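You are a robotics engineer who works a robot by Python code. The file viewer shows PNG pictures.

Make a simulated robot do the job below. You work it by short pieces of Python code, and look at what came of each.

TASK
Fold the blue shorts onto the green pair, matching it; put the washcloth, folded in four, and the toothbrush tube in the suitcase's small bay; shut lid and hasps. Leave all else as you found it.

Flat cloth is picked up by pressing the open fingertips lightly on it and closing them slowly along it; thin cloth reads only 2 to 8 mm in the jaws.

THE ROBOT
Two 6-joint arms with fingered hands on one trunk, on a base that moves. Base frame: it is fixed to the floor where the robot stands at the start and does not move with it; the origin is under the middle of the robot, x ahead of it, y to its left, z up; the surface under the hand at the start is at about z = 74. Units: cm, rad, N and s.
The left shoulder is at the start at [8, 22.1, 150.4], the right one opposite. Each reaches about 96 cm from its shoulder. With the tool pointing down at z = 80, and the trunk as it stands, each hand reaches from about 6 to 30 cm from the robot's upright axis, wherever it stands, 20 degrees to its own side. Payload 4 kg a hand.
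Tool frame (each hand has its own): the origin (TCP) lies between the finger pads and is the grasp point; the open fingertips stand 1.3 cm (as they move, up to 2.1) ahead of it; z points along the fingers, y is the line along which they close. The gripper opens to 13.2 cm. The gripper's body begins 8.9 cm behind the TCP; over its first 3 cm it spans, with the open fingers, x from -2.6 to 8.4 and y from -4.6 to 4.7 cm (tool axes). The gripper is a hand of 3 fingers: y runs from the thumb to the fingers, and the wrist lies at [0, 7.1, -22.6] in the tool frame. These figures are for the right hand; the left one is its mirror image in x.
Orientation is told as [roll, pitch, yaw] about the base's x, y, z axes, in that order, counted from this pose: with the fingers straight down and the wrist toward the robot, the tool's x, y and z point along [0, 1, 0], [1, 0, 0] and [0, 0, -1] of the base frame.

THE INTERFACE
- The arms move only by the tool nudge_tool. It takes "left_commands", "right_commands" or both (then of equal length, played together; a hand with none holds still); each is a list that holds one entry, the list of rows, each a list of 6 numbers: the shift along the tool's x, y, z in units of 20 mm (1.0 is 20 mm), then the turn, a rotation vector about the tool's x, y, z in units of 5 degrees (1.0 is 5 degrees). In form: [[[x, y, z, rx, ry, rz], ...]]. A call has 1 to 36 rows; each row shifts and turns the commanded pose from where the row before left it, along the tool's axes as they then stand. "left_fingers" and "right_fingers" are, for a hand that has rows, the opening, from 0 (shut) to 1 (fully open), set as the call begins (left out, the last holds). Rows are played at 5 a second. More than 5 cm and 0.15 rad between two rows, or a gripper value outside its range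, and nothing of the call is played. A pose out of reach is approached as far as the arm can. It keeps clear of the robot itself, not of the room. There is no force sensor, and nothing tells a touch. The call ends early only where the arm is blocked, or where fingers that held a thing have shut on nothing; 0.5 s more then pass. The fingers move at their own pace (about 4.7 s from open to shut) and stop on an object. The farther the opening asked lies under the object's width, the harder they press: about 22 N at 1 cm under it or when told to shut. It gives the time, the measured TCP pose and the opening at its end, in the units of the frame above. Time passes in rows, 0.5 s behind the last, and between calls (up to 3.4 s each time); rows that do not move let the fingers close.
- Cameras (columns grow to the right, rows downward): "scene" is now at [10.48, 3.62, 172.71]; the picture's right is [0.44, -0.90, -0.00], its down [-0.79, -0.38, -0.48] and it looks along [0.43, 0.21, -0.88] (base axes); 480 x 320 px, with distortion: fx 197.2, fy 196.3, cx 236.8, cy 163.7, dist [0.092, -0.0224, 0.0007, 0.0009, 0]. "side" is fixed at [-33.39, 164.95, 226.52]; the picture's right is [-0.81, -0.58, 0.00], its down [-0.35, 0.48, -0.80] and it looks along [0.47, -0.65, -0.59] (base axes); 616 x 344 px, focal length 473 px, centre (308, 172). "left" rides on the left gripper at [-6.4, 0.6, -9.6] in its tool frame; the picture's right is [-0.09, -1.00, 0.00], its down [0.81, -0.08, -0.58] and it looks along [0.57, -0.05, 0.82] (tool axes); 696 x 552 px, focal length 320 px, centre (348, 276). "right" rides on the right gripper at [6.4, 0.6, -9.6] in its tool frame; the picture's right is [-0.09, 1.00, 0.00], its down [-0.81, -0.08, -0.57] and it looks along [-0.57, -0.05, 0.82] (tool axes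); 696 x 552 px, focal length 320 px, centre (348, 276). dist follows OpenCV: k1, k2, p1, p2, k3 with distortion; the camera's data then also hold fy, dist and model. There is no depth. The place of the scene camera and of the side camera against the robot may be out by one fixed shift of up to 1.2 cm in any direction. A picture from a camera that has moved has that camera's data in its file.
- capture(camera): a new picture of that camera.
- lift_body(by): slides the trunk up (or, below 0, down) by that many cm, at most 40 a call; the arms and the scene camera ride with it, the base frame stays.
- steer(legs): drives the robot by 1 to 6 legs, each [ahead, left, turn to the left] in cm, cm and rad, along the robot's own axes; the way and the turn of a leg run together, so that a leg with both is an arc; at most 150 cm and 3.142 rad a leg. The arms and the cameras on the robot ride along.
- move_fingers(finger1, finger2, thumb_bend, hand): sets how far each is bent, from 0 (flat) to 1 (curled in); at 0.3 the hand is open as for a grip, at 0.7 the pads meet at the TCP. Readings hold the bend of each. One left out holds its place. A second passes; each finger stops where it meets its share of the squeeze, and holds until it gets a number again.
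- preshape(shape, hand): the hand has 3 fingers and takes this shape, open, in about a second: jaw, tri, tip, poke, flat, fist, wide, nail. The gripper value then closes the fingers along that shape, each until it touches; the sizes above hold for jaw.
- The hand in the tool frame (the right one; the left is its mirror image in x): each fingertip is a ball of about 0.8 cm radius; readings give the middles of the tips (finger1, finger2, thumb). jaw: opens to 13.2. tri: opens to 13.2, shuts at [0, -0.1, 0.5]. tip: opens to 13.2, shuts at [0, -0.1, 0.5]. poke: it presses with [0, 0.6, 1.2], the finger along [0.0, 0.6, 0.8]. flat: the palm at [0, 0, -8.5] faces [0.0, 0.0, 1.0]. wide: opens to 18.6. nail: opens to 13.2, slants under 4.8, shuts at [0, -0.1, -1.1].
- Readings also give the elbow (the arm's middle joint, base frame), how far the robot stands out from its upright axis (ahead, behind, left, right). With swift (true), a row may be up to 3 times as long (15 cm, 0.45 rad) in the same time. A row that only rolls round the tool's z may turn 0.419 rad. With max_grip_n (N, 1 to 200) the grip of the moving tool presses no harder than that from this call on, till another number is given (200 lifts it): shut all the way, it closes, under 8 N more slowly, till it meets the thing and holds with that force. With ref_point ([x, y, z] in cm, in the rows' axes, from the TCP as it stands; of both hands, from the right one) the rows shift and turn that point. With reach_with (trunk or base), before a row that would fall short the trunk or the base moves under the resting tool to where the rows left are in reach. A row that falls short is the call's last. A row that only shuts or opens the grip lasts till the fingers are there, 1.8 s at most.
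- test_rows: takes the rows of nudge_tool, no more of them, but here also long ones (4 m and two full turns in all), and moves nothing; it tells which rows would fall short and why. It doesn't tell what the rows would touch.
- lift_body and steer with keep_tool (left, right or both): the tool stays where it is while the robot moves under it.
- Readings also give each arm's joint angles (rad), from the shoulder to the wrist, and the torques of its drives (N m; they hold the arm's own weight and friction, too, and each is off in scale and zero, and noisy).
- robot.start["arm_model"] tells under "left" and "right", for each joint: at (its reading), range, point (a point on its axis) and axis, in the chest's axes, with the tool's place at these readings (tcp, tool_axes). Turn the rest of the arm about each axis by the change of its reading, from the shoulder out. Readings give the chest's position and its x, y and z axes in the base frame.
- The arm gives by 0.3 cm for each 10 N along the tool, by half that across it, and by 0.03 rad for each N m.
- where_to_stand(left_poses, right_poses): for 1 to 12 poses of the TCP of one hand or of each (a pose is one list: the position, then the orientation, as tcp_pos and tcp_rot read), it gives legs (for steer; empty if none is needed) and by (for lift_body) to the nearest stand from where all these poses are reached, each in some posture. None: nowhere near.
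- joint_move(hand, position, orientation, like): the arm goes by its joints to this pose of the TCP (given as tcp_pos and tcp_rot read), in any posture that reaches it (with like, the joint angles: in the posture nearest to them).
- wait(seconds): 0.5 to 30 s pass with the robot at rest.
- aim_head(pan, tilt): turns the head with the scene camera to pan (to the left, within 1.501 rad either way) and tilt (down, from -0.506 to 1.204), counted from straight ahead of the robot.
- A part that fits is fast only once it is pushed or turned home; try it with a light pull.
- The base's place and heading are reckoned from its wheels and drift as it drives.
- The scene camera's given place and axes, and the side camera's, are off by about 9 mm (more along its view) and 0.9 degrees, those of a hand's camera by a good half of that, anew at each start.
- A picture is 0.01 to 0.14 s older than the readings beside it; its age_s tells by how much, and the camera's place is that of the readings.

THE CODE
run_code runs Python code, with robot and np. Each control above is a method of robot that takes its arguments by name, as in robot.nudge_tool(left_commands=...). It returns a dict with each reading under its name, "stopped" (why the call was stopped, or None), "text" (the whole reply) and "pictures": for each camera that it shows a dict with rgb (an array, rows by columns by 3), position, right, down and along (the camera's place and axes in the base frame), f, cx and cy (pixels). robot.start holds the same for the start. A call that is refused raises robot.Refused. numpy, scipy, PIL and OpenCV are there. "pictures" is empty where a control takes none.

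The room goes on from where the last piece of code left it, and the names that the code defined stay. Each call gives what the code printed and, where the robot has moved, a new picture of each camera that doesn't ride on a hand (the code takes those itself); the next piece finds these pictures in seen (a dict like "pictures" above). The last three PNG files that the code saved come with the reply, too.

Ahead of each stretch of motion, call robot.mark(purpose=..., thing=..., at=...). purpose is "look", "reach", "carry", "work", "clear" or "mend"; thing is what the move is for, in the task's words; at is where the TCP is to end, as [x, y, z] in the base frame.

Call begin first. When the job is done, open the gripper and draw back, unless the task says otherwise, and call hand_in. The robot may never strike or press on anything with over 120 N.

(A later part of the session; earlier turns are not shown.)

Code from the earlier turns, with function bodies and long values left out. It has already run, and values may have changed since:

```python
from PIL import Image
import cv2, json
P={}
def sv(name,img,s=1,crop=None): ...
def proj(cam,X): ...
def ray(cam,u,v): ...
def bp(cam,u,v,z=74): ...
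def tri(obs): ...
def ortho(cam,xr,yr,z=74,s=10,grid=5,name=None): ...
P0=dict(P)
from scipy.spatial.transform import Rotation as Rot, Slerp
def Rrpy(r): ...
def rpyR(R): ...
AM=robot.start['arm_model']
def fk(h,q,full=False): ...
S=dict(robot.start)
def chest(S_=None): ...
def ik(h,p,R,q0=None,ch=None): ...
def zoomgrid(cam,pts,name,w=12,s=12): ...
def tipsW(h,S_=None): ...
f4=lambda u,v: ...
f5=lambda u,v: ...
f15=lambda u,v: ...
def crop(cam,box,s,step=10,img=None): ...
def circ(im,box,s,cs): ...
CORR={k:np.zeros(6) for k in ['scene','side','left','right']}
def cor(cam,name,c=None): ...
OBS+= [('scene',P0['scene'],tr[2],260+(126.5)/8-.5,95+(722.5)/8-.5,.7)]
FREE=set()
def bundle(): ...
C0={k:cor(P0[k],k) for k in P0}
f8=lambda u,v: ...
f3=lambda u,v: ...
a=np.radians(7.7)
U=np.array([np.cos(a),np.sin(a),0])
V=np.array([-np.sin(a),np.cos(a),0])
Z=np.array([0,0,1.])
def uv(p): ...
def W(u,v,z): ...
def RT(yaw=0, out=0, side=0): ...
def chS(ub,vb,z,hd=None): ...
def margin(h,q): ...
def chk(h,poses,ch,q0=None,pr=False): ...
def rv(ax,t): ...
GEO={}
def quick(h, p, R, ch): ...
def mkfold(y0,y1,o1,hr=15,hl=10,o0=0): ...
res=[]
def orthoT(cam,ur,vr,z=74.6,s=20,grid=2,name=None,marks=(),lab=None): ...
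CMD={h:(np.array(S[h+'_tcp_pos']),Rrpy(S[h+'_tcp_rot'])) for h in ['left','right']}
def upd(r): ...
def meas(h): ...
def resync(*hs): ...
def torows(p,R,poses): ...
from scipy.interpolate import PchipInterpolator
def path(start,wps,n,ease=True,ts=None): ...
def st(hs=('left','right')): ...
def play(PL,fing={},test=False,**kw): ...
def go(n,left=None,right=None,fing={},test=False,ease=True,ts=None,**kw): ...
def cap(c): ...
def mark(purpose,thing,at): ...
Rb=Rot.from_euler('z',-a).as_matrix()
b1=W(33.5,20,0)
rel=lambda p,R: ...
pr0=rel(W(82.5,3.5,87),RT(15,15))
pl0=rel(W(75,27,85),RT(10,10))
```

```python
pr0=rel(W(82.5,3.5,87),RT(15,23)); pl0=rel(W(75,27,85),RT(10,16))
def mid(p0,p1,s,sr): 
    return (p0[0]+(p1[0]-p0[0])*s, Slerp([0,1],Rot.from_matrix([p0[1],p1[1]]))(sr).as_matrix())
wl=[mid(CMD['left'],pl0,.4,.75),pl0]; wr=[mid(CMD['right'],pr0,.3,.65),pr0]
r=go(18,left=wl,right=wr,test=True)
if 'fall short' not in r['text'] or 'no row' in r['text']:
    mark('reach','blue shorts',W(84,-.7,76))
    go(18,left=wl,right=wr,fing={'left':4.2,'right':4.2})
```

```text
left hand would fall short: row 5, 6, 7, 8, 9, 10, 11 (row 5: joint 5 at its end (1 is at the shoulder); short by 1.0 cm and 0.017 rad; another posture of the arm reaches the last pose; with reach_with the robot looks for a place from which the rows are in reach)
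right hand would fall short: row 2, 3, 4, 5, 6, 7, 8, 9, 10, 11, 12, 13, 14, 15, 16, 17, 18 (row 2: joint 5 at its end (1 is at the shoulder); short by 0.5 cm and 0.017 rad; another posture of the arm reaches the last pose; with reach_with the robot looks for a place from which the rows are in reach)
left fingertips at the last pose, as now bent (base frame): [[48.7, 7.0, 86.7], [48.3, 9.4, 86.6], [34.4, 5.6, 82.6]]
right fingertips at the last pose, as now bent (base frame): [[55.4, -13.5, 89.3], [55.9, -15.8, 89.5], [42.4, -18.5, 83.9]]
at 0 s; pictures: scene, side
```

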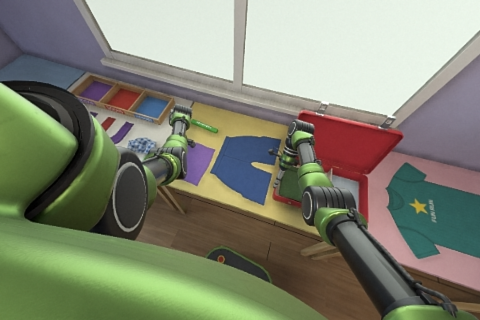

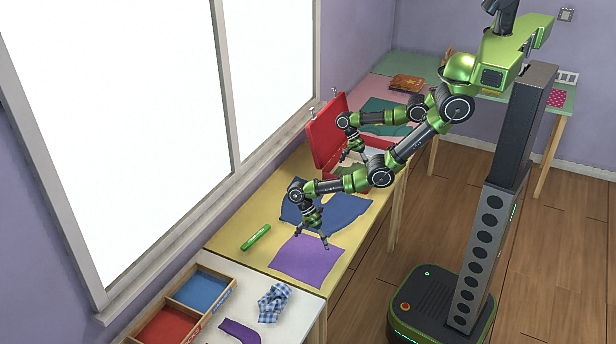

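```python
chk('right',path(CMD['right'],wr,18),chest(),pr=True);chk('left',path(CMD['left'],wl,18),chest(),pr=True)
for z in [79,81,83,85,87]:
    print(z,[round(quick('right',W(82.5,3.5,z),RT(15,o),chS(33.5,20,150.4))['bend'],2) for o in [0,10,20,30,40]],[round(quick('left',W(75,27,z),RT(10,o),chS(33.5,20,150.4))['bend'],2) for o in [0,10,20,30,40]])
```

```text
right [56.18 -6.76 91.2 ] [-0.4   0.71  0.    0.67  0.26 -2.01  0.42] err 0.03 elbow [ 31.27 -15.94 124.32] wrist [ 62.93  -7.49 113.82]
right [56.   -7.04 91.12] [-0.4   0.69  0.    0.7   0.25 -2.01  0.41] err 0.25 elbow [ 30.79 -16.04 123.82] wrist [ 62.56  -7.53 113.7 ]
right [55.77 -7.43 91.02] [-0.4   0.66  0.    0.74  0.23 -2.01  0.4 ] err 0.51 elbow [ 30.07 -16.21 123.1 ] wrist [ 61.99  -7.62 113.55]
right [55.46 -7.94 90.89] [-0.4   0.62  0.    0.81  0.2  -2.01  0.39] err 0.80 elbow [ 28.94 -16.49 122.02] wrist [ 61.08  -7.8  113.37]
right [55.04 -8.62 90.71] [-0.4   0.56  0.    0.91  0.17 -2.01  0.36] err 1.02 elbow [ 27.2  -16.94 120.55] wrist [ 59.65  -8.15 113.22]
right [54.52 -9.49 90.49] [-0.4   0.48  0.    1.03  0.13 -2.01  0.33] err 1.08 elbow [ 25.   -17.56 118.92] wrist [ 57.75  -8.72 113.16]
right [ 53.87 -10.55  90.21] [-0.39  0.41  0.    1.15  0.09 -2.01  0.29] err 0.89 elbow [ 22.68 -18.25 117.45] wrist [ 55.67  -9.47 113.17]
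right [ 53.11 -11.79  89.89] [-0.39  0.34  0.    1.24  0.05 -2.01  0.25] err 0.57 elbow [ 20.65 -18.94 116.35] wrist [ 53.83 -10.42 113.11]
right [ 52.27 -13.19  89.53] [-0.37  0.3   0.    1.3   0.02 -2.01  0.21] err 0.44 elbow [ 19.15 -19.6  115.63] wrist [ 52.52 -11.69 112.84]
right [ 51.36 -14.68  89.14] [-0.35  0.25  0.    1.36 -0.   -2.01  0.17] err 0.23 elbow [ 17.67 -20.24 115.01] wrist [ 51.23 -13.05 112.58]
right [ 50.44 -16.19  88.75] [-0.32  0.21  0.    1.41 -0.03 -2.    0.13] err 0.00 elbow [ 16.26 -20.82 114.49] wrist [ 49.99 -14.43 112.31]
right [ 49.55 -17.66  88.37] [-0.3   0.17  0.    1.45 -0.05 -1.99  0.09] err 0.00 elbow [ 14.79 -21.35 114.04] wrist [ 48.68 -15.79 111.91]
right [ 48.74 -18.99  88.02] [-0.27  0.13  0.    1.49 -0.07 -1.97  0.05] err 0.00 elbow [ 13.49 -21.77 113.69] wrist [ 47.5  -17.04 111.55]
right [ 48.04 -20.13  87.72] [-0.25  0.1   0.    1.52 -0.08 -1.96  0.02] err 0.00 elbow [ 12.39 -22.1  113.45] wrist [ 46.49 -18.12 111.22]
right [ 47.47 -21.07  87.48] [-0.23  0.07  0.    1.54 -0.1  -1.94 -0.  ] err 0.00 elbow [ 11.51 -22.32 113.28] wrist [ 45.68 -19.01 110.96]
right [ 47.02 -21.81  87.29] [-0.22  0.06  0.    1.56 -0.11 -1.93 -0.03] err 0.00 elbow [ 10.83 -22.49 113.16] wrist [ 45.04 -19.71 110.75]
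right [ 46.66 -22.4   87.13] [-0.2   0.04  0.    1.57 -0.11 -1.92 -0.04] err 0.00 elbow [ 10.29 -22.6  113.08] wrist [ 44.53 -20.27 110.58]
right [ 46.35 -22.92  87.  ] [-0.19  0.03  0.    1.58 -0.12 -1.91 -0.06] err 0.00 elbow [  9.83 -22.69 113.01] wrist [ 44.09 -20.76 110.43]
left [53.82 42.3  84.79] [ 0.53  0.51  0.    0.81 -0.34 -1.92 -0.54] err 0.00 elbow [ 30.89  29.13 119.55] wrist [ 60.61  41.5  107.42]
left [53.5  41.18 84.8 ] [ 0.52  0.47  0.    0.88 -0.32 -1.95 -0.53] err 0.00 elbow [ 29.77  28.38 118.67] wrist [ 59.99  40.51 107.52]
left [53.08 39.75 84.81] [ 0.5   0.42  0.    0.96 -0.3  -1.97 -0.51] err 0.00 elbow [ 28.44  27.5  117.72] wrist [ 59.18  39.23 107.64]
left [52.55 37.89 84.82] [ 0.48  0.36  0.    1.06 -0.27 -2.   -0.48] err 0.00 elbow [ 26.81  26.45 116.7 ] wrist [ 58.13  37.58 107.78]
left [51.88 35.57 84.83] [ 0.44  0.3   0.    1.15 -0.23 -2.01 -0.43] err 0.22 elbow [ 24.81  25.26 115.66] wrist [ 56.72  35.5  107.82]
left [51.08 32.76 84.84] [ 0.4   0.22  0.    1.26 -0.17 -2.01 -0.36] err 0.53 elbow [ 22.38  23.97 114.64] wrist [ 54.89  32.95 107.83]
left [50.15 29.54 84.86] [ 0.35  0.14  0.    1.37 -0.11 -2.01 -0.28] err 0.57 elbow [ 19.8   22.75 113.83] wrist [ 52.93  30.   107.98]
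left [49.14 26.01 84.88] [ 0.28  0.08  0.    1.46 -0.05 -2.01 -0.17] err 0.37 elbow [ 17.43  21.77 113.29] wrist [ 51.1   26.74 108.2 ]
left [48.08 22.32 84.9 ] [ 0.19  0.03  0.    1.51  0.   -2.01 -0.07] err 0.39 elbow [ 15.74  21.09 113.02] wrist [ 49.75  23.12 108.24]
left [47.02 18.62 84.91] [ 0.1  -0.01  0.    1.55  0.06 -2.01  0.04] err 0.25 elbow [ 14.48  20.68 112.88] wrist [ 48.57  19.5  108.35]
left [46.   15.09 84.93] [ 0.   -0.03  0.    1.58  0.11 -2.01  0.15] err 0.00 elbow [ 13.7   20.44 112.81] wrist [ 47.55  16.03 108.5 ]
left [45.08 11.87 84.95] [-0.09 -0.04  0.    1.6   0.15 -1.99  0.26] err 0.00 elbow [ 13.09  20.31 112.77] wrist [ 46.41  12.86 108.52]
left [44.27  9.07 84.96] [-0.17 -0.05  0.    1.61  0.19 -1.97  0.35] err 0.00 elbow [ 12.8   20.21 112.76] wrist [ 45.42  10.1  108.55]
left [43.61  6.75 84.97] [-0.23 -0.05  0.    1.61  0.22 -1.95  0.42] err 0.00 elbow [ 12.73  20.09 112.76] wrist [ 44.6    7.81 108.56]
left [43.07  4.89 84.98] [-0.29 -0.05  0.    1.61  0.24 -1.93  0.48] err 0.00 elbow [ 12.78  19.96 112.76] wrist [ 43.95   5.99 108.58]
left [42.66  3.46 84.99] [-0.33 -0.04  0.    1.6   0.25 -1.91  0.52] err 0.00 elbow [ 12.87  19.82 112.77] wrist [ 43.44   4.58 108.59]
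left [42.34  2.34 85.  ] [-0.36 -0.04  0.    1.6   0.26 -1.9   0.56] err 0.00 elbow [ 12.98  19.68 112.78] wrist [ 43.04   3.47 108.59]
left [42.06  1.38 85.  ] [-0.39 -0.03  0.    1.59  0.27 -1.89  0.59] err 0.00 elbow [ 13.09  19.54 112.79] wrist [ 42.7    2.53 108.6 ]
79 [np.float64(1.79), np.float64(1.72), np.float64(1.6), np.float64(1.43), np.float64(1.23)] [np.float64(1.8), np.float64(1.69), np.float64(1.54), np.float64(1.35), np.float64(1.14)]
81 [np.float64(1.87), np.float64(1.79), np.float64(1.66), np.float64(1.49), np.float64(1.29)] [np.float64(1.87), np.float64(1.75), np.float64(1.6), np.float64(1.41), np.float64(1.2)]
83 [np.float64(1.95), np.float64(1.86), np.float64(1.72), np.float64(1.55), np.float64(1.35)] [np.float64(1.93), np.float64(1.81), np.float64(1.65), np.float64(1.47), np.float64(1.26)]
85 [np.float64(2.02), np.float64(1.92), np.float64(1.78), np.float64(1.61), np.float64(1.41)] [np.float64(1.99), np.float64(1.87), np.float64(1.71), np.float64(1.53), np.float64(1.32)]
87 [np.float64(2.08), np.float64(1.98), np.float64(1.84), np.float64(1.67), np.float64(1.47)] [np.float64(2.05), np.float64(1.92), np.float64(1.77), np.float64(1.58), np.float64(1.37)]
at 0 s; pictures: none, as the robot has not moved
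```

```python
def fkW(h,q,ch=None):
    c,C=ch or chest(); p,T=fk(h,q); return C@p+c,C@T
def jpath(h,tgt,n,lead=1.,q1=None):
    q0,e0=ik(h,*CMD[h]); q1,e=ik(h,*tgt,q0=q1 if q1 is not None else q0); assert e<.05,(e,q1)
    t=np.arange(1,n+1)/n; t=t-0.6*np.sin(2*np.pi*t)/(2*np.pi); out=[]
    for s in t:
        q=q0+(q1-q0)*s; q[5]=q0[5]+(q1[5]-q0[5])*(1-(1-s)**lead); out.append(fkW(h,q))
    out[-1]=tgt; return out
def ok(r): return 'would fall short' not in r['text']
pr0=rel(W(82.5,3.5,87),RT(15,27)); pl0=rel(W(75,27,85),RT(10,18))
PL={'left':jpath('left',pl0,16,2),'right':jpath('right',pr0,16,8)}
print(np.array([p for p,R in PL['left']])[::3],np.array([p for p,R in PL['right']])[::3])
r=play(PL,test=True)
if ok(r):
    mark('reach','blue shorts',W(84,-.7,76))
    play(PL,fing={'left':4.2,'right':4.2})
```

```text
[[48.5  48.99 84.55]
 [51.23 43.15 83.6 ]
 [53.24 31.35 82.73]
 [50.18 18.03 83.13]
 [44.81 10.09 84.24]
 [41.5   7.   85.  ]] [[ 57.25   0.88  90.69]
 [ 58.64  -0.81  88.66]
 [ 57.75  -5.3   86.45]
 [ 54.24 -10.9   85.68]
 [ 50.83 -14.75  86.33]
 [ 49.   -16.5   87.  ]]
every row is in reach
left fingertips at the last pose, as now bent (base frame): [[48.7, 7.0, 86.9], [48.3, 9.3, 86.8], [34.5, 5.6, 82.4]]
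right fingertips at the last pose, as now bent (base frame): [[55.2, -13.6, 89.7], [55.7, -15.9, 90.0], [42.6, -18.6, 83.4]]
left uvz [41.93  1.18 85.11] cmd err [-0.14 -0.19  0.11] rot err [0.12 0.04 0.02] w 4.16 q [-0.405, -0.059, 0.0, 1.625, 0.258, -1.862, 0.6] 
   tips [[44.72, 0.08, 85.47], [44.67, 2.44, 85.34], [39.2, 1.06, 83.85]] tq [-0.04, 5.87, -0.42, 8.9, 0.3, -0.17, 0.0]
right uvz [ 46.19 -23.05  87.02] cmd err [-0.16 -0.13  0.02] rot err [ 0.01 -0.   -0.12] w 4.08 q [-0.197, -0.023, 0.0, 1.63, -0.127, -1.843, -0.042] 
   tips [[48.82, -21.47, 87.66], [49.02, -23.88, 87.94], [43.73, -23.44, 85.33]] tq [-0.21, 9.04, -0.17, 7.01, -0.19, -0.13, -0.05]
base [-0.03, -0.21, -0.004] chest z 150.38 t 4.5 stopped None
at 4 s; pictures: scene, side
```

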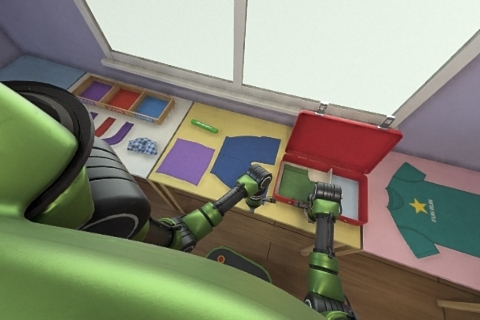

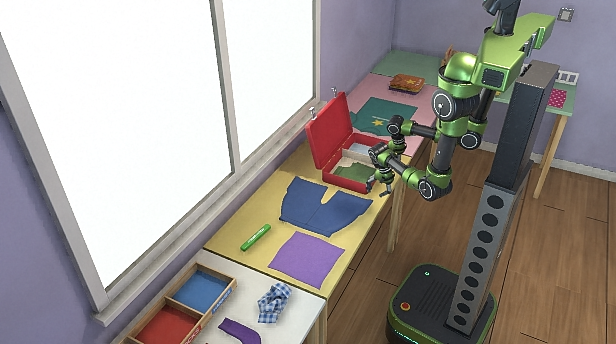

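```python
C1={c:cap(c) for c in ['scene','side','left','right']}; P1=dict(P); S1=dict(S)
def ov(h,cam):
    im=cam['rgb'].copy()
    for t in tipsW(h):
        u,v=proj(cam,t); r=0.8*320.4/((t-cam['position'])@cam['along']); cv2.circle(im,(int(u),int(v)),int(r),(255,0,0),1)
    return im
Image.fromarray(np.hstack([ov('left',C1['left']),ov('right',C1['right'])])).save('a.png')
Image.fromarray(crop(C1['scene'],(265,95,410,235),8)).save('b.png')
Image.fromarray(crop(C1['side'],(290,80,410,205),9)).save('c.png')
```

```text
at 4 s; pictures: a.png, b.png, c.png
```

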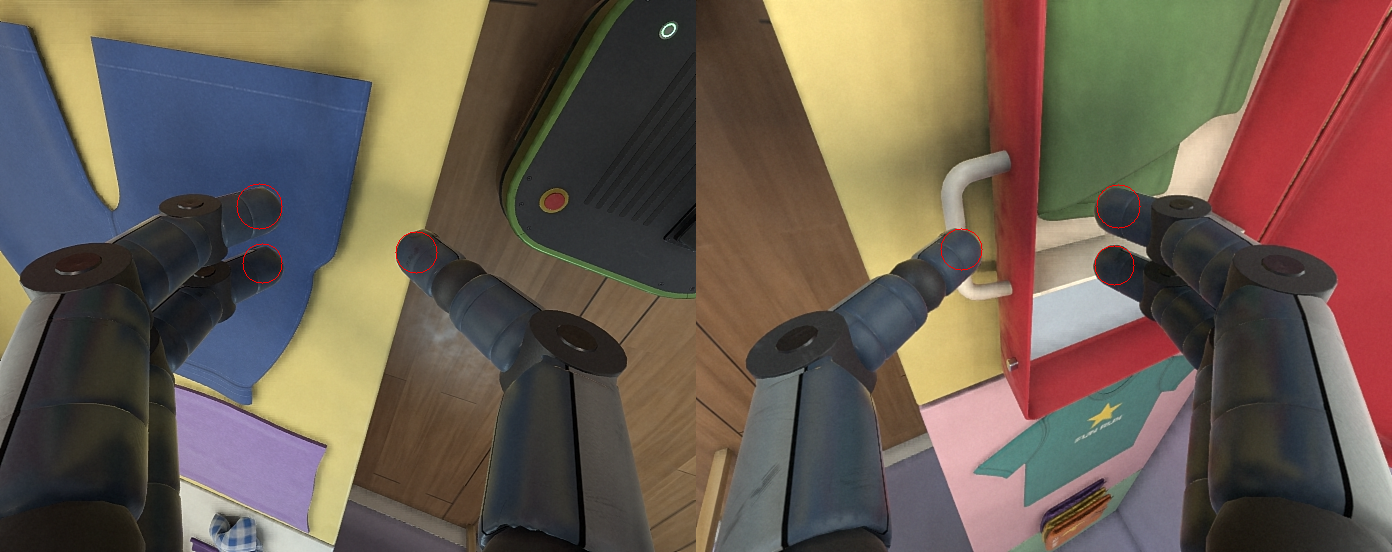

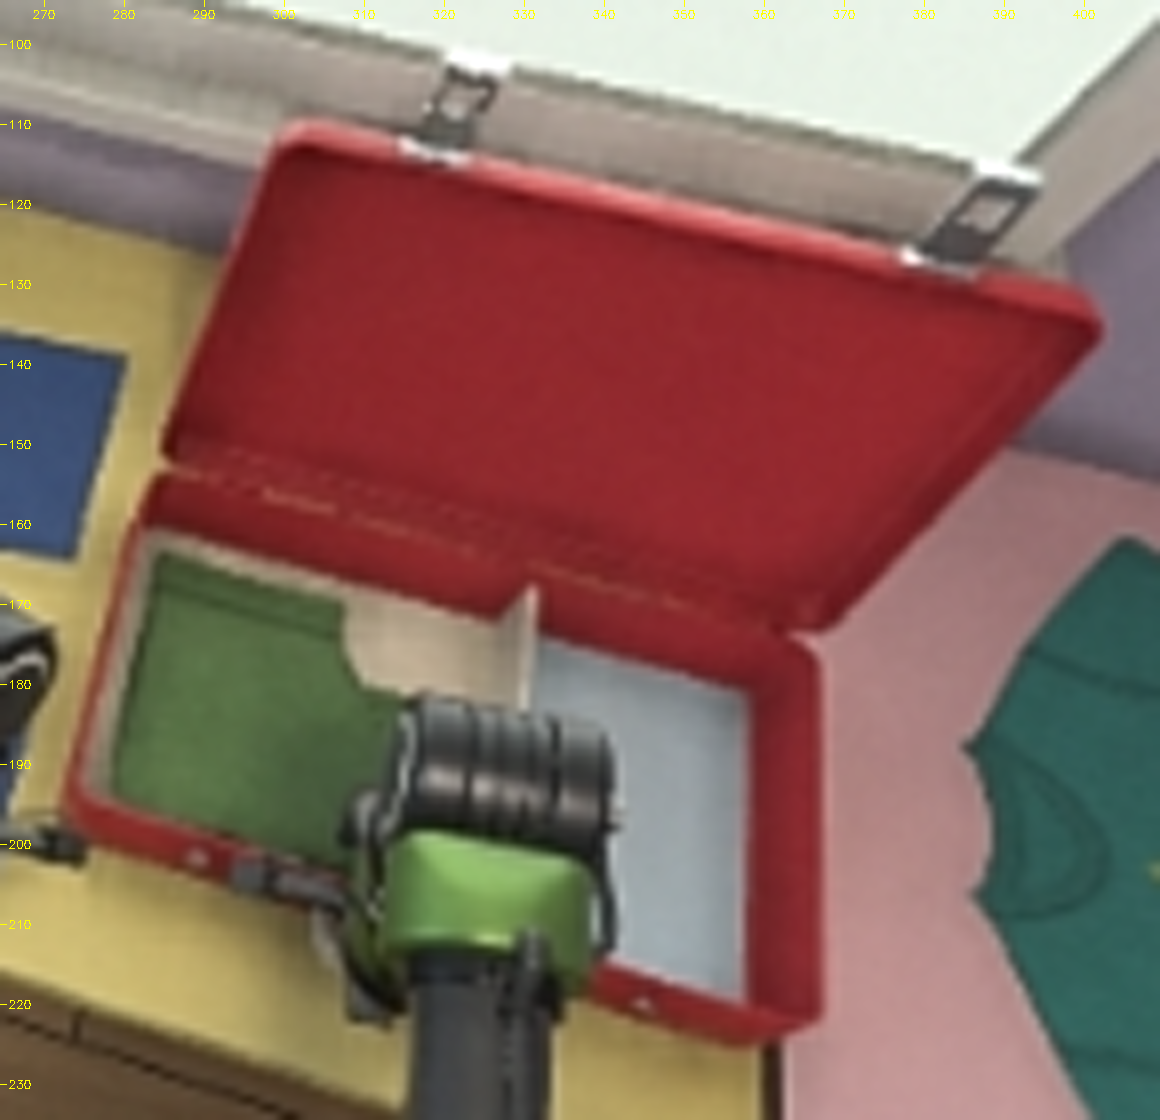

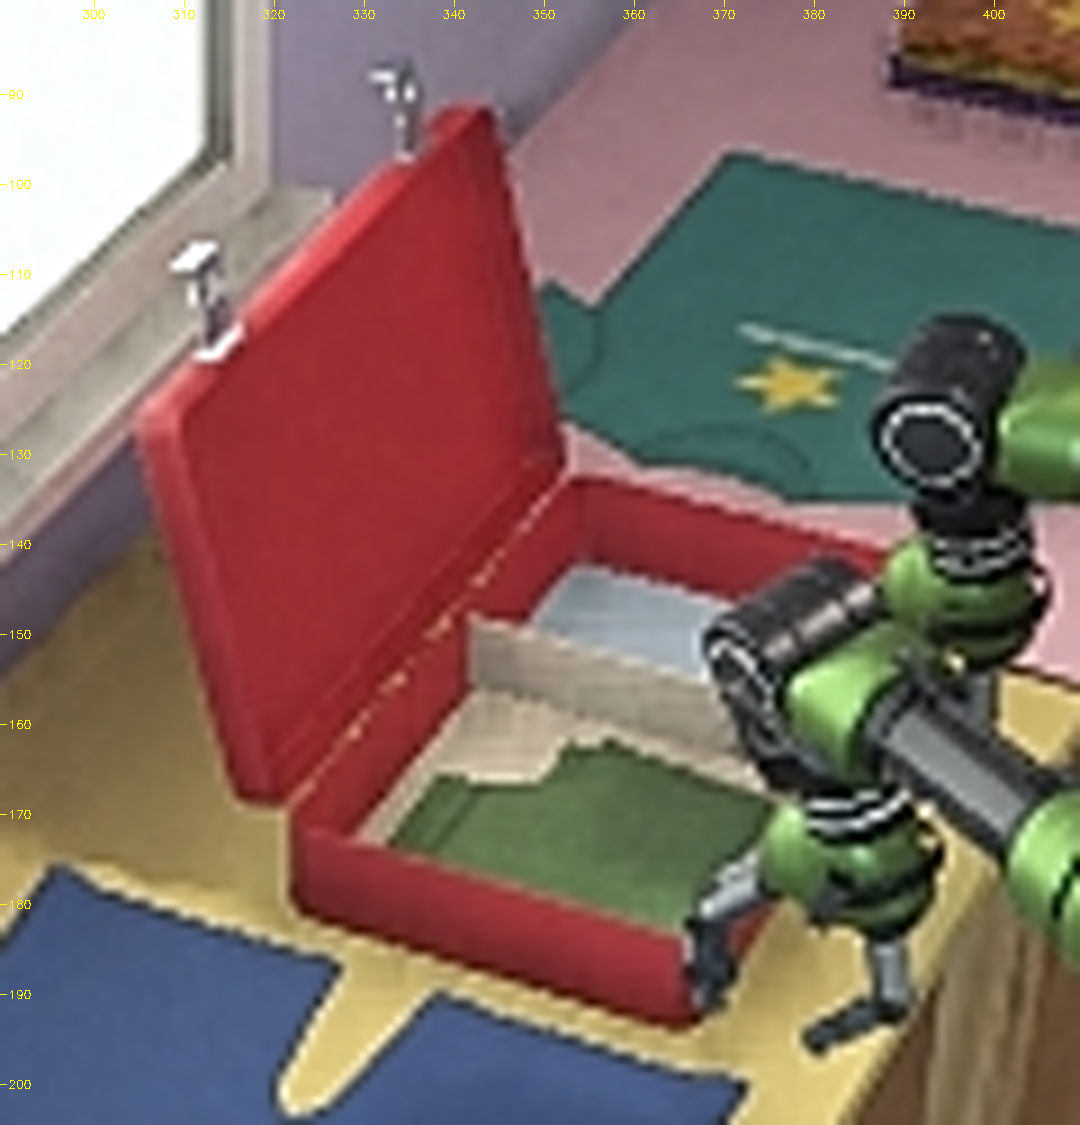

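```python
lf1={'sHN':(371.5,82.5),'sHNi':(91,37),'sWN':(251,404.5),'wNR':(327,446),'wNL':(309.5,532.5)}
rt1={'gNR':(343.5,219),'tNR':(223,405.5),'studR':(315,363),'gHem1':(472,195),'gw':(545,111)}
rt0={'gNR':f3(365,796),'tNR':f3(228,1075),'gHem1':f3(724,742)}
zoomgrid(P1['left'],list(lf1.values()),'a.png');zoomgrid(P1['right'],list(rt1.values()),'b.png');zoomgrid(P0['right'],list(rt0.values()),'c.png')
def intool(h,cam,u,v,x):
    p,R=meas(h); o=R.T@(cam['position']-p); d=R.T@ray(cam,u,v); return o+d*(x-o[0])/d[0]
print('thumb PIP',intool('left',C1['left'],578,340,-1.2),'DIP',intool('left',C1['left'],463,272,-.9))
print('finger PIP',intool('left',C1['left'],72,265,-2.4),'DIP',intool('left',C1['left'],187,205,-2.2), S['left_fingertips'],S['left_bend'])
print('open: thumb PIP',intool('left',C1['left'],*(lambda:(603,347))(),-1.2),'finger',intool('left',C1['left'],20,272,-2.4))
```

```text
thumb PIP [-1.2  -5.29 -4.95] DIP [-0.9  -3.69 -2.13]
finger PIP [-2.4   4.61 -5.13] DIP [-2.2   3.97 -1.93] [[-1.21, 2.72, 0.56], [1.15, 2.74, 0.57], [0.03, -2.98, 0.37]] [0.58, 0.58, 0.57]
open: thumb PIP [-1.2  -5.75 -5.12] finger [-2.4   5.23 -5.42]
at 4 s; pictures: a.png, b.png, c.png
```

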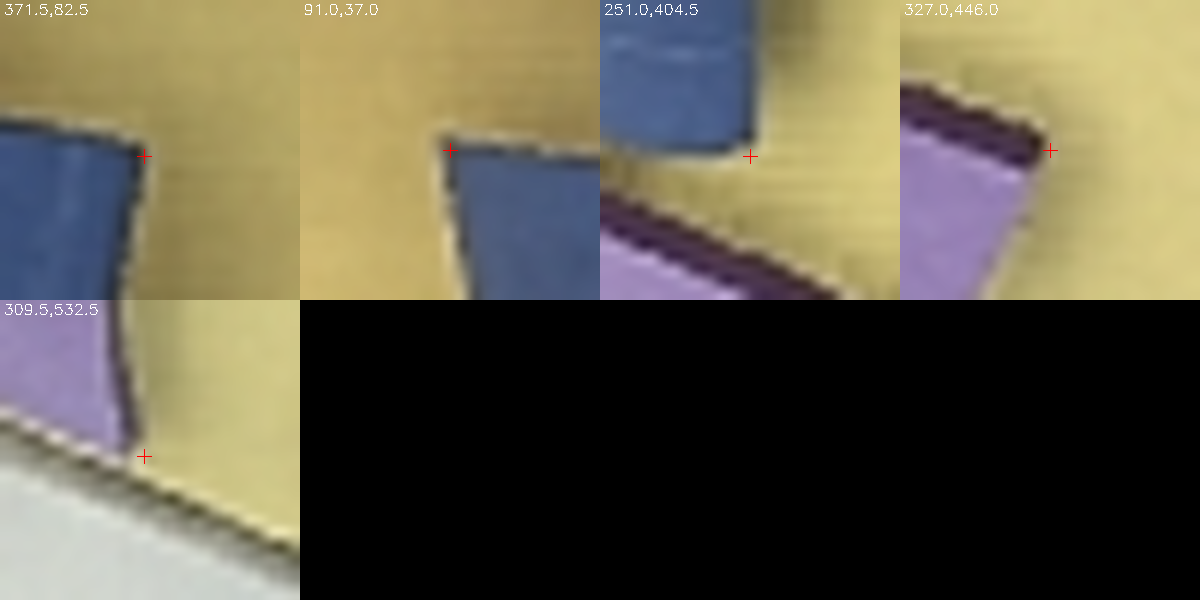

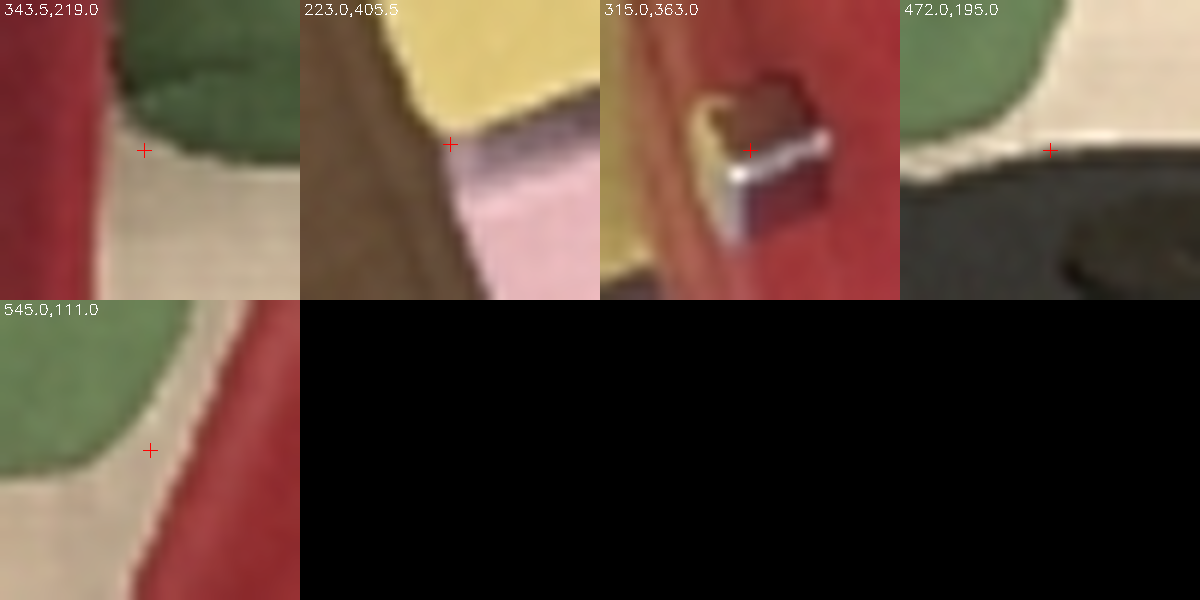

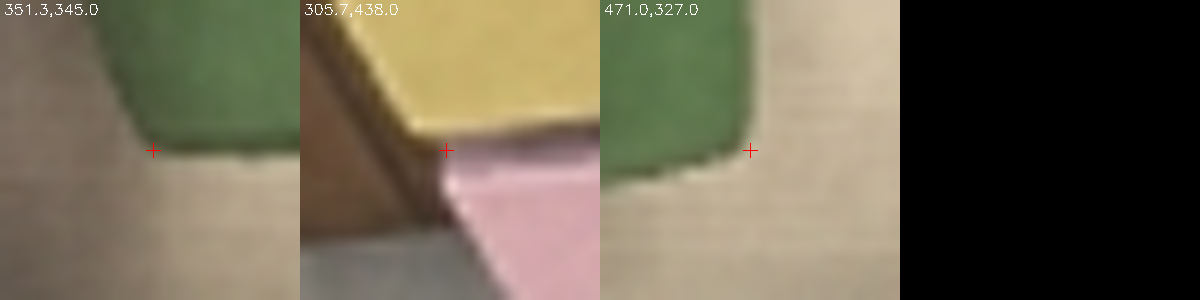

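```python
for k,(u,v) in {'sHN':(371.5,82),'sHNi':(90.3,35.7),'sWN':(251.5,404.3),'wNR':(326,447),'wNL':(308.3,532)}.items(): OBS.append(('left',P1['left'],k,u,v,1.2))
OBS+=[('right',P1['right'],'tNR',222,405,1.2),('right',P0['right'],'tNR',303.2,436.8,1.2),('right',P1['right'],'studR',315,363.5,1.5),('scene',P1['scene'],'studR',344.9,219.7,.6),
 ('right',P1['right'],'gHem1',469.5,192.8,1.5),('right',P0['right'],'gHem1',471,327,1.5),('scene',P1['scene'],'tNR',359.3,250.3,3)]
FREE|={'studR','gHem1'}
for t,(u,v) in zip(tipsW('left'),[(259,207.5),(262,265),(416.5,252)]): OBS.append(('left',P1['left'],t,u,v,2.5))
for t,(u,v) in zip(tipsW('right'),[(421.5,206.5),(418,265),(265,248.5)]): OBS.append(('right',P1['right'],t,u,v,2.5))
PT,ZT,rep=bundle(); rep(); print({k:uv(p) for k,p in PT.items()})
C0={k:cor(P0[k],k) for k in P0};C1={k:cor(P1[k],k) for k in P1}
orthoT(C0['right'],(44,78),(-52,-2),z=75.4,name='a.png',s=22)
orthoT(C1['scene'],(44,78),(-52,-2),z=75.4,name='b.png',s=22)
orthoT(C1['right'],(44,78),(-52,-2),z=75.4,name='c.png',s=22);
```

```text
scene [ 0.35  0.26 -1.01] [ 0.21  1.02 -0.63]
side [-0.65 -0.28 -0.12] [-0.65  0.06  0.64]
left [0.36 0.64 0.22] [-0.25  0.3   0.49]
right [ 0.22  0.51 -0.08] [-0.6   0.27 -0.22]
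zt 74.33568978045255 +- 0.11433339817033729 cost 27.8285193971281
scene wFR [-0.  0.]
scene wNR [0.02 0.13]
scene sWF [0.11 0.2 ]
scene sWN [-0.55  0.12]
scene sHF [0.13 0.08]
scene sHFi [ 0.35 -0.21]
scene sHNi [ 0.57 -0.71]
scene sHN [-0.18  0.15]
scene tFL [-0.  0.]
side wFL [-0.52  0.11]
side wNL [ 0.29 -0.09]
side wNR [ 0.46 -0.19]
side sWF [-0.19  0.13]
side sHF [-0.12  0.24]
side sHN [0.55 0.19]
side tNL [-0.99 -0.77]
side sWN [0.29 0.63]
left wFL [ 0.32 -0.55]
left wNL [-0.38  0.08]
left tNL [1.09 0.55]
right sHN [ 1.46 -0.22]
right sHNi [-0.72 -0.12]
right sHFi [-0.22 -0.18]
left [55.19 48.94 84.3 ] [ 0.44 -0.8 ]
left [55.17 51.33 84.34] [-0.52  2.81]
left [40.31 50.09 84.42] [-0.76 -0.71]
right [64.09  2.31 90.74] [-1.51 -2.95]
right [64.13 -0.17 90.8 ] [1.79 2.41]
right [49.12  1.1  90.89] [-0.48  1.14]
side [55.17 51.33 84.34] [0.25 0.38]
side [55.19 48.94 84.3 ] [0.13 0.17]
side [40.31 50.09 84.42] [ 0.11 -0.22]
side [64.09  2.31 90.74] [-0.18 -0.68]
scene [49.12  1.1  90.89] [-0.57  0.7 ]
left sHN [0.57 0.37]
left sHNi [-0.21  0.1 ]
left sWN [-0.43 -1.36]
left wNR [-0.79  0.59]
left wNL [0.26 0.23]
right tNR [ 0.53 -0.04]
right tNR [-1.02  0.55]
right studR [-0.09 -0.  ]
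scene studR [ 0.02 -0.07]
right gHem1 [-0.15 -0.21]
right gHem1 [0.13 0.25]
scene tNR [-0.43 -3.17]
left [44.31  6.07 85.47] [-0.12 -0.96]
left [43.94  8.4  85.34] [ 0.73 -1.06]
left [38.71  6.3  83.85] [-0.38  0.52]
right [ 51.26 -14.73  87.66] [ 0.55 -0.03]
right [ 51.77 -17.1   87.94] [0.08 0.06]
right [ 46.47 -17.37  85.33] [-0.25  1.05]
{'gHem1': array([ 65.79, -29.09,  75.13]), 'sHF': array([87.73, -3.47, 74.6 ]), 'sHFi': array([68.94, -3.75, 74.58]), 'sHN': array([43.97, -3.79, 74.67]), 'sHNi': array([63.38, -3.74, 74.55]), 'sWF': array([79.  , 29.28, 74.6 ]), 'sWN': array([52.46, 29.42, 74.67]), 'studR': array([ 48.04, -40.97,  79.17]), 'tFL': array([99.31, 59.54, 74.34]), 'tNL': array([39.51, 59.49, 74.24]), 'tNR': array([ 39.3 , -49.48,  74.3 ]), 'wFL': array([68.36, 56.93, 74.63]), 'wFR': array([67.78, 32.26, 74.59]), 'wNL': array([43.22, 57.63, 74.58]), 'wNR': array([42.99, 32.85, 74.53])}
Traceback (most recent call last):
  File "code18", line 9, in <module>
    C0={k:cor(P0[k],k) for k in P0};C1={k:cor(P1[k],k) for k in P1}
                                          ~~~^^^^^^^^^
  File "code6", line 4, in cor
    c=CORR[name] if c is None else c
      ~~~~^^^^^^
KeyError: 'left_ov'
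at 4 s; pictures: none, as the robot has not moved
```

```python
C0={k:cor(P0[k],k) for k in CORR};C1={k:cor(P1[k],k) for k in CORR}
orthoT(C0['right'],(44,78),(-52,-2),z=75.4,name='a.png',s=22)
orthoT(C1['scene'],(44,78),(-52,-2),z=75.4,name='b.png',s=22)
orthoT(C1['right'],(44,78),(-52,-2),z=75.4,name='c.png',s=22);
```

```text
at 4 s; pictures: a.png, b.png, c.png
```

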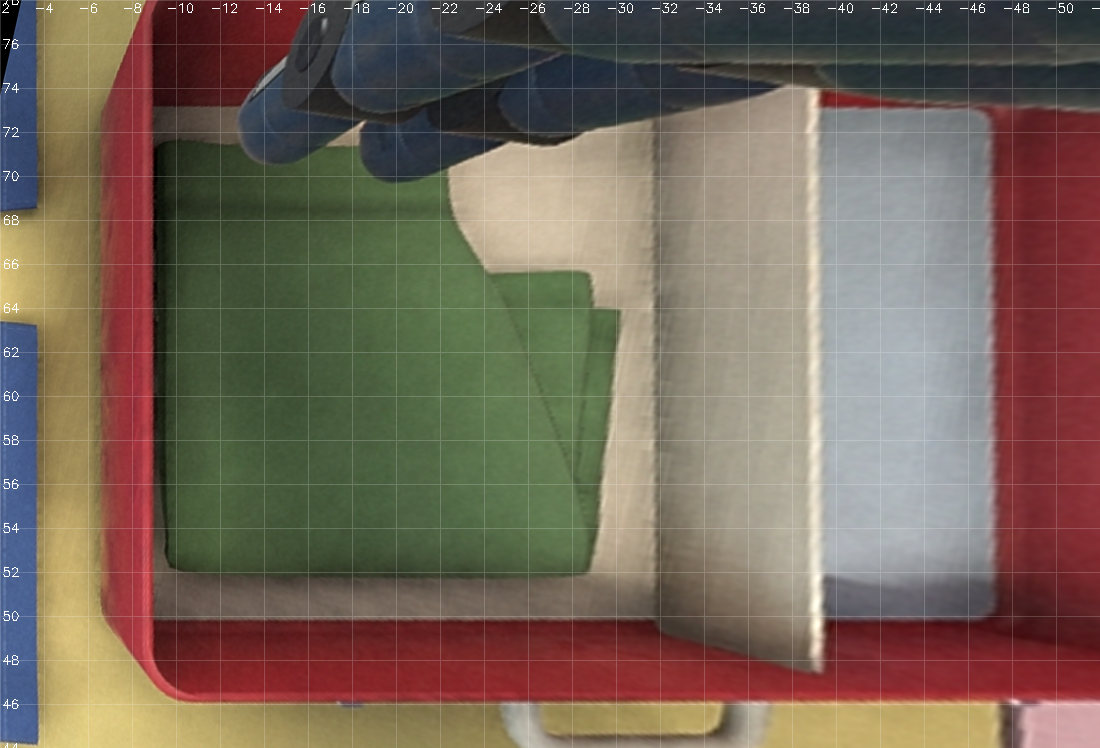

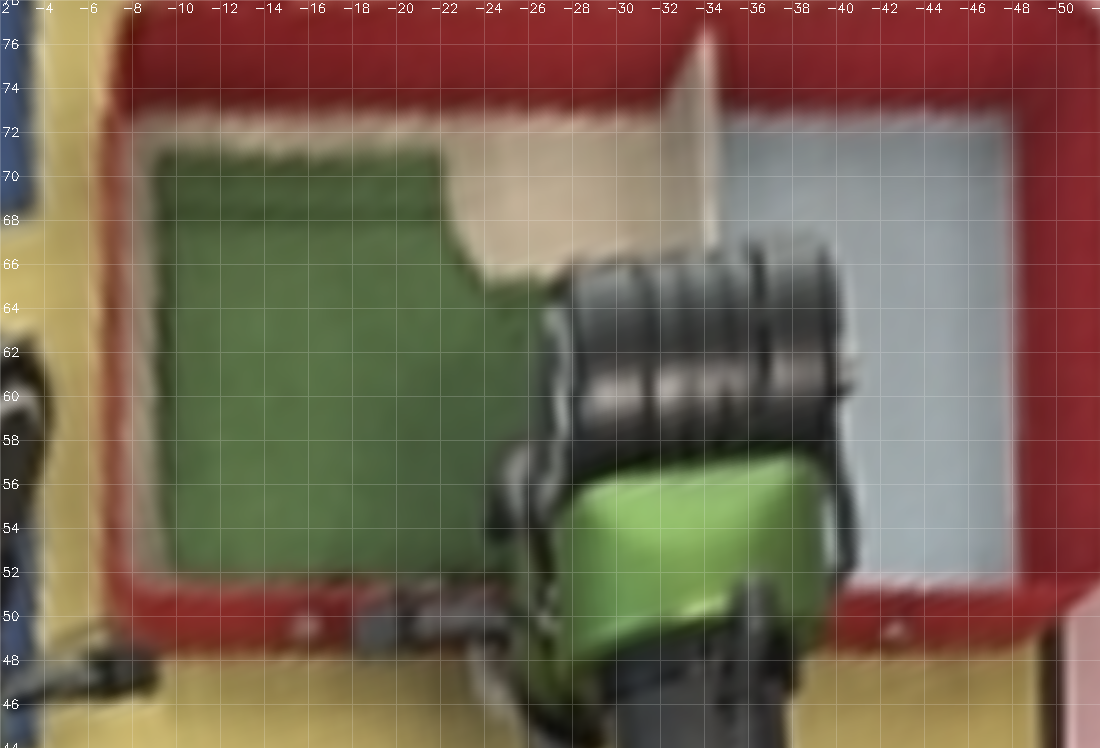

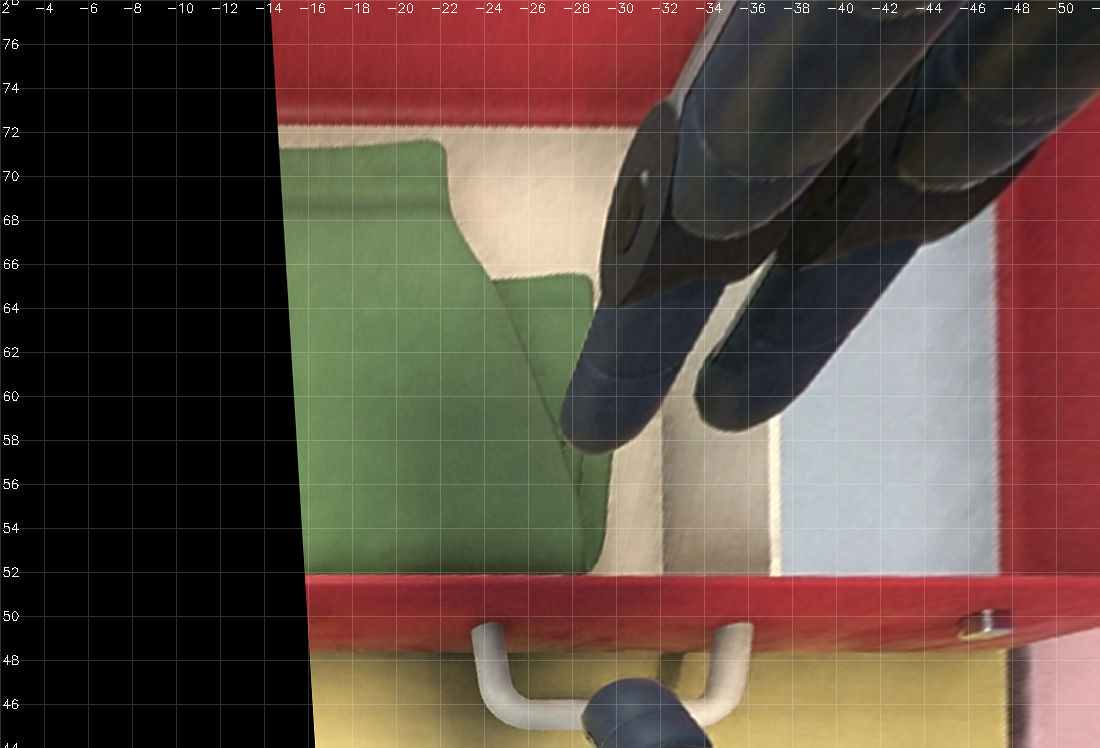

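```python
def legs_to(wps):
    x,y,h=S['robot x, y, heading']; L=[]
    for (u_,v_,hd) in wps:
        p=W(u_,v_,0); d=p[:2]-[x,y]; th=hd-h; m=h+th/2
        k=1 if abs(th)<1e-6 else (th/2)/np.sin(th/2)
        L.append([float(k*(d[0]*np.cos(m)+d[1]*np.sin(m))),float(k*(-d[0]*np.sin(m)+d[1]*np.cos(m))),float(th)]); x,y,h=p[0],p[1],hd
    return L
L=legs_to([(13,20,a),(33.5,20,a)]); print(L)
mark('reach','blue shorts',W(82.5,3.5,87))
r=upd(robot.steer(legs=L)); resync(); st()
r=upd(robot.aim_head(pan=-0.1,tilt=1.2))
```

```text
[[11.638994352635882, 21.075372431963622, 0.13839035240356337], [20.5, 2.220446049250313e-15, 0.0]]
left uvz [75.01 26.9  85.12] cmd err [0. 0. 0.] rot err [0. 0. 0.] w 4.16 q [-0.405, -0.059, 0.0, 1.625, 0.258, -1.862, 0.599] 
   tips [[77.93, 26.18, 85.48], [77.56, 28.51, 85.36], [72.33, 26.41, 83.85]] tq [-0.45, 7.03, -0.75, 8.6, 0.2, -0.04, -0.08]
right uvz [82.48  3.43 87.08] cmd err [0. 0. 0.] rot err [0. 0. 0.] w 4.08 q [-0.197, -0.024, 0.0, 1.634, -0.127, -1.845, -0.042] 
   tips [[84.88, 5.35, 87.72], [85.4, 2.98, 88.0], [80.1, 2.71, 85.39]] tq [0.14, 10.36, -0.03, 6.71, -0.15, -0.02, -0.16]
base [30.96, 24.31, 0.133] chest z 150.39 t 8.4 stopped None
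at 10 s; pictures: scene, side
```

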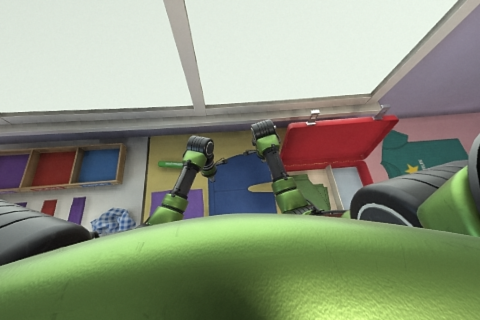

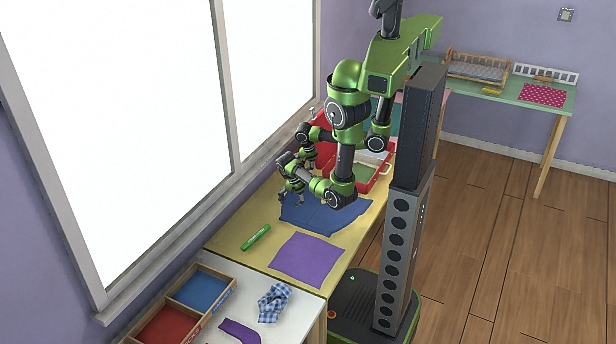

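```python
C2={c:cap(c) for c in CORR}; P2=dict(P)
print(P['scene']['position'])
Image.fromarray(np.hstack([ov('left',C2['left']),ov('right',C2['right'])])).save('a.png')
a_=orthoT(C2['left'],(60,94),(14,40),s=22,marks=[uv(PT[k]) for k in PT]); b_=orthoT(C2['right'],(60,94),(-14,14),s=22,marks=[uv(PT[k]) for k in PT])
Image.fromarray(np.hstack([a_,b_])).save('b.png')
orthoT(C2['scene'],(50,100),(-50,60),s=11,grid=5,marks=[uv(PT[k]) for k in PT],name='c.png');
```

```text
[ 40.43  25.05 171.78]
at 10 s; pictures: a.png, b.png, c.png
```

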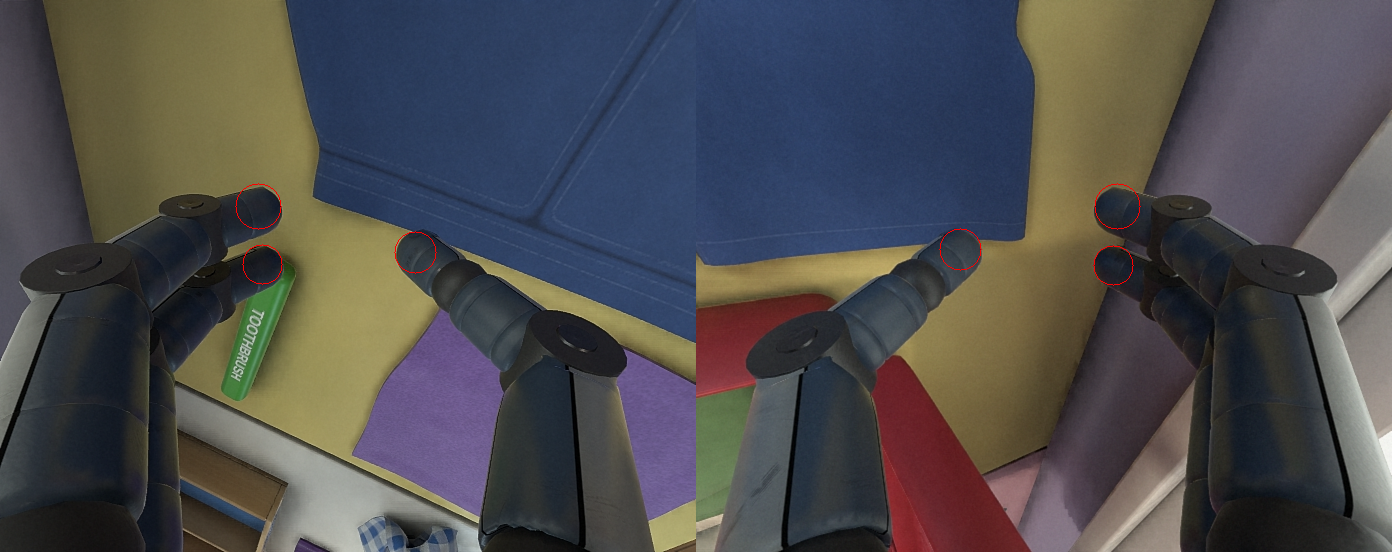

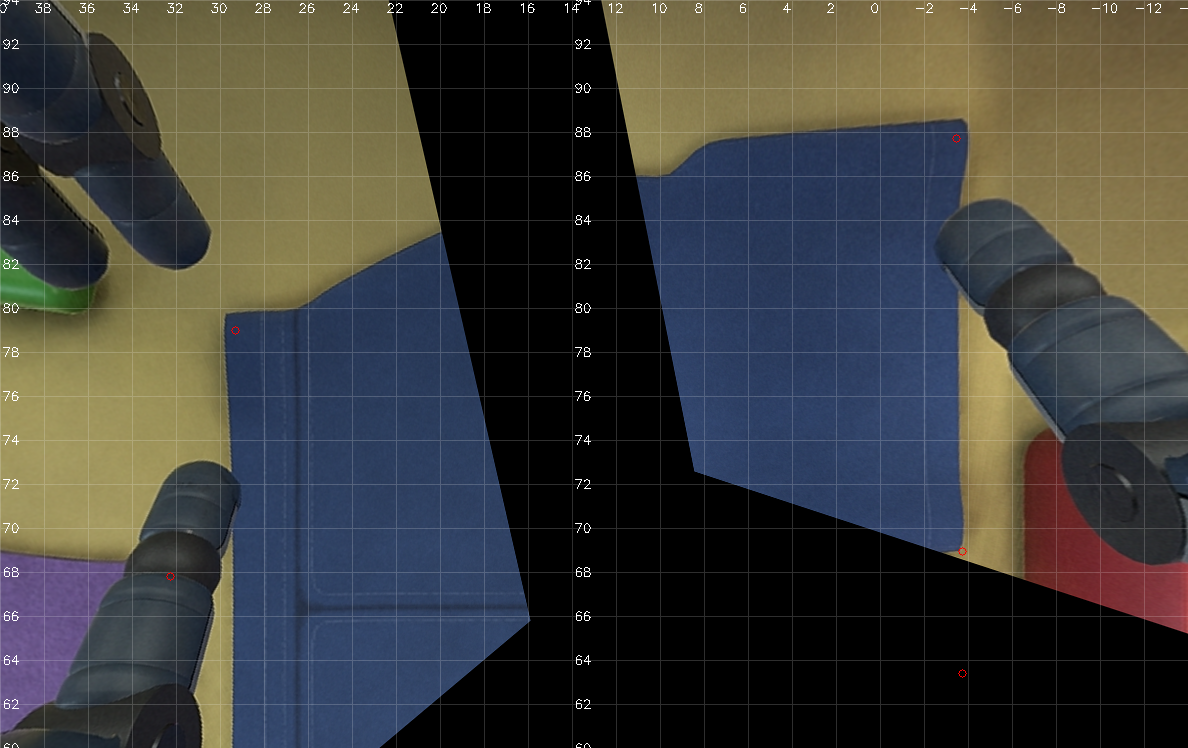

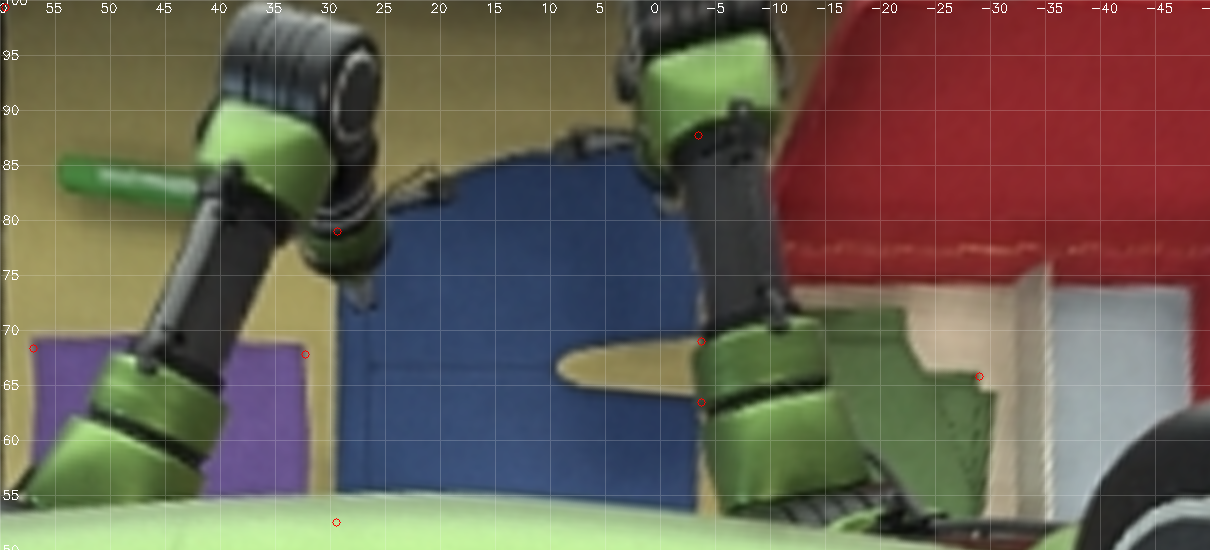

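```python
gR=(W(84.85,-.5,77.3),RT(15)); gL=(W(76.55,26.7,77.3),RT(6))
wr=[(W(83.8,1.2,81.5),RT(15,13)),gR]; wl=[(W(76,26.8,80.5),RT(8,8)),gL]
r=go(12,left=wl,right=wr,test=True)
if ok(r):
    mark('reach','blue shorts',gR[0]); go(12,left=wl,right=wr)
    C3={c:cap(c) for c in ['left','right']}
    Image.fromarray(np.hstack([ov('left',C3['left']),ov('right',C3['right'])])).save('a.png')
    a_=orthoT(C3['left'],(66,94),(14,40),s=22,marks=uv(tipsW('left'))); b_=orthoT(C3['right'],(66,94),(-14,14),s=22,marks=uv(tipsW('right')))
    Image.fromarray(np.hstack([a_,b_])).save('b.png')
```

```text
every row is in reach
left fingertips at the last pose, as now bent (base frame): [[75.4, 36.2, 76.8], [74.8, 38.6, 76.8], [69.4, 36.0, 76.9]]
right fingertips at the last pose, as now bent (base frame): [[86.3, 13.1, 76.8], [87.3, 10.9, 76.8], [81.5, 9.7, 76.9]]
left uvz [76.57 26.66 77.21] cmd err [ 0.02 -0.04 -0.09] rot err [ 0.08  0.14 -0.01] w 4.16 q [-0.34, 0.264, 0.0, 0.958, 0.291, -1.857, 0.436] 
   tips [[79.4, 25.74, 76.64], [79.18, 28.09, 76.64], [73.6, 26.38, 76.85]] tq [-0.27, 10.53, -0.86, 7.66, 0.25, -0.41, -0.06]
right uvz [84.98 -0.52 77.19] cmd err [ 0.13 -0.02 -0.11] rot err [-0.17  0.11 -0.01] w 4.08 q [-0.068, 0.518, 0.0, 0.55, -0.127, -1.756, -0.171] 
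   tips [[87.4, 1.4, 76.66], [87.99, -0.97, 76.68], [82.08, -1.24, 76.78]] tq [0.19, 17.54, 0.44, 4.93, -0.15, -0.55, -0.09]
base [30.96, 24.31, 0.133] chest z 150.38 t 12.8 stopped None
at 13 s; pictures: scene, side, a.png, b.png
```

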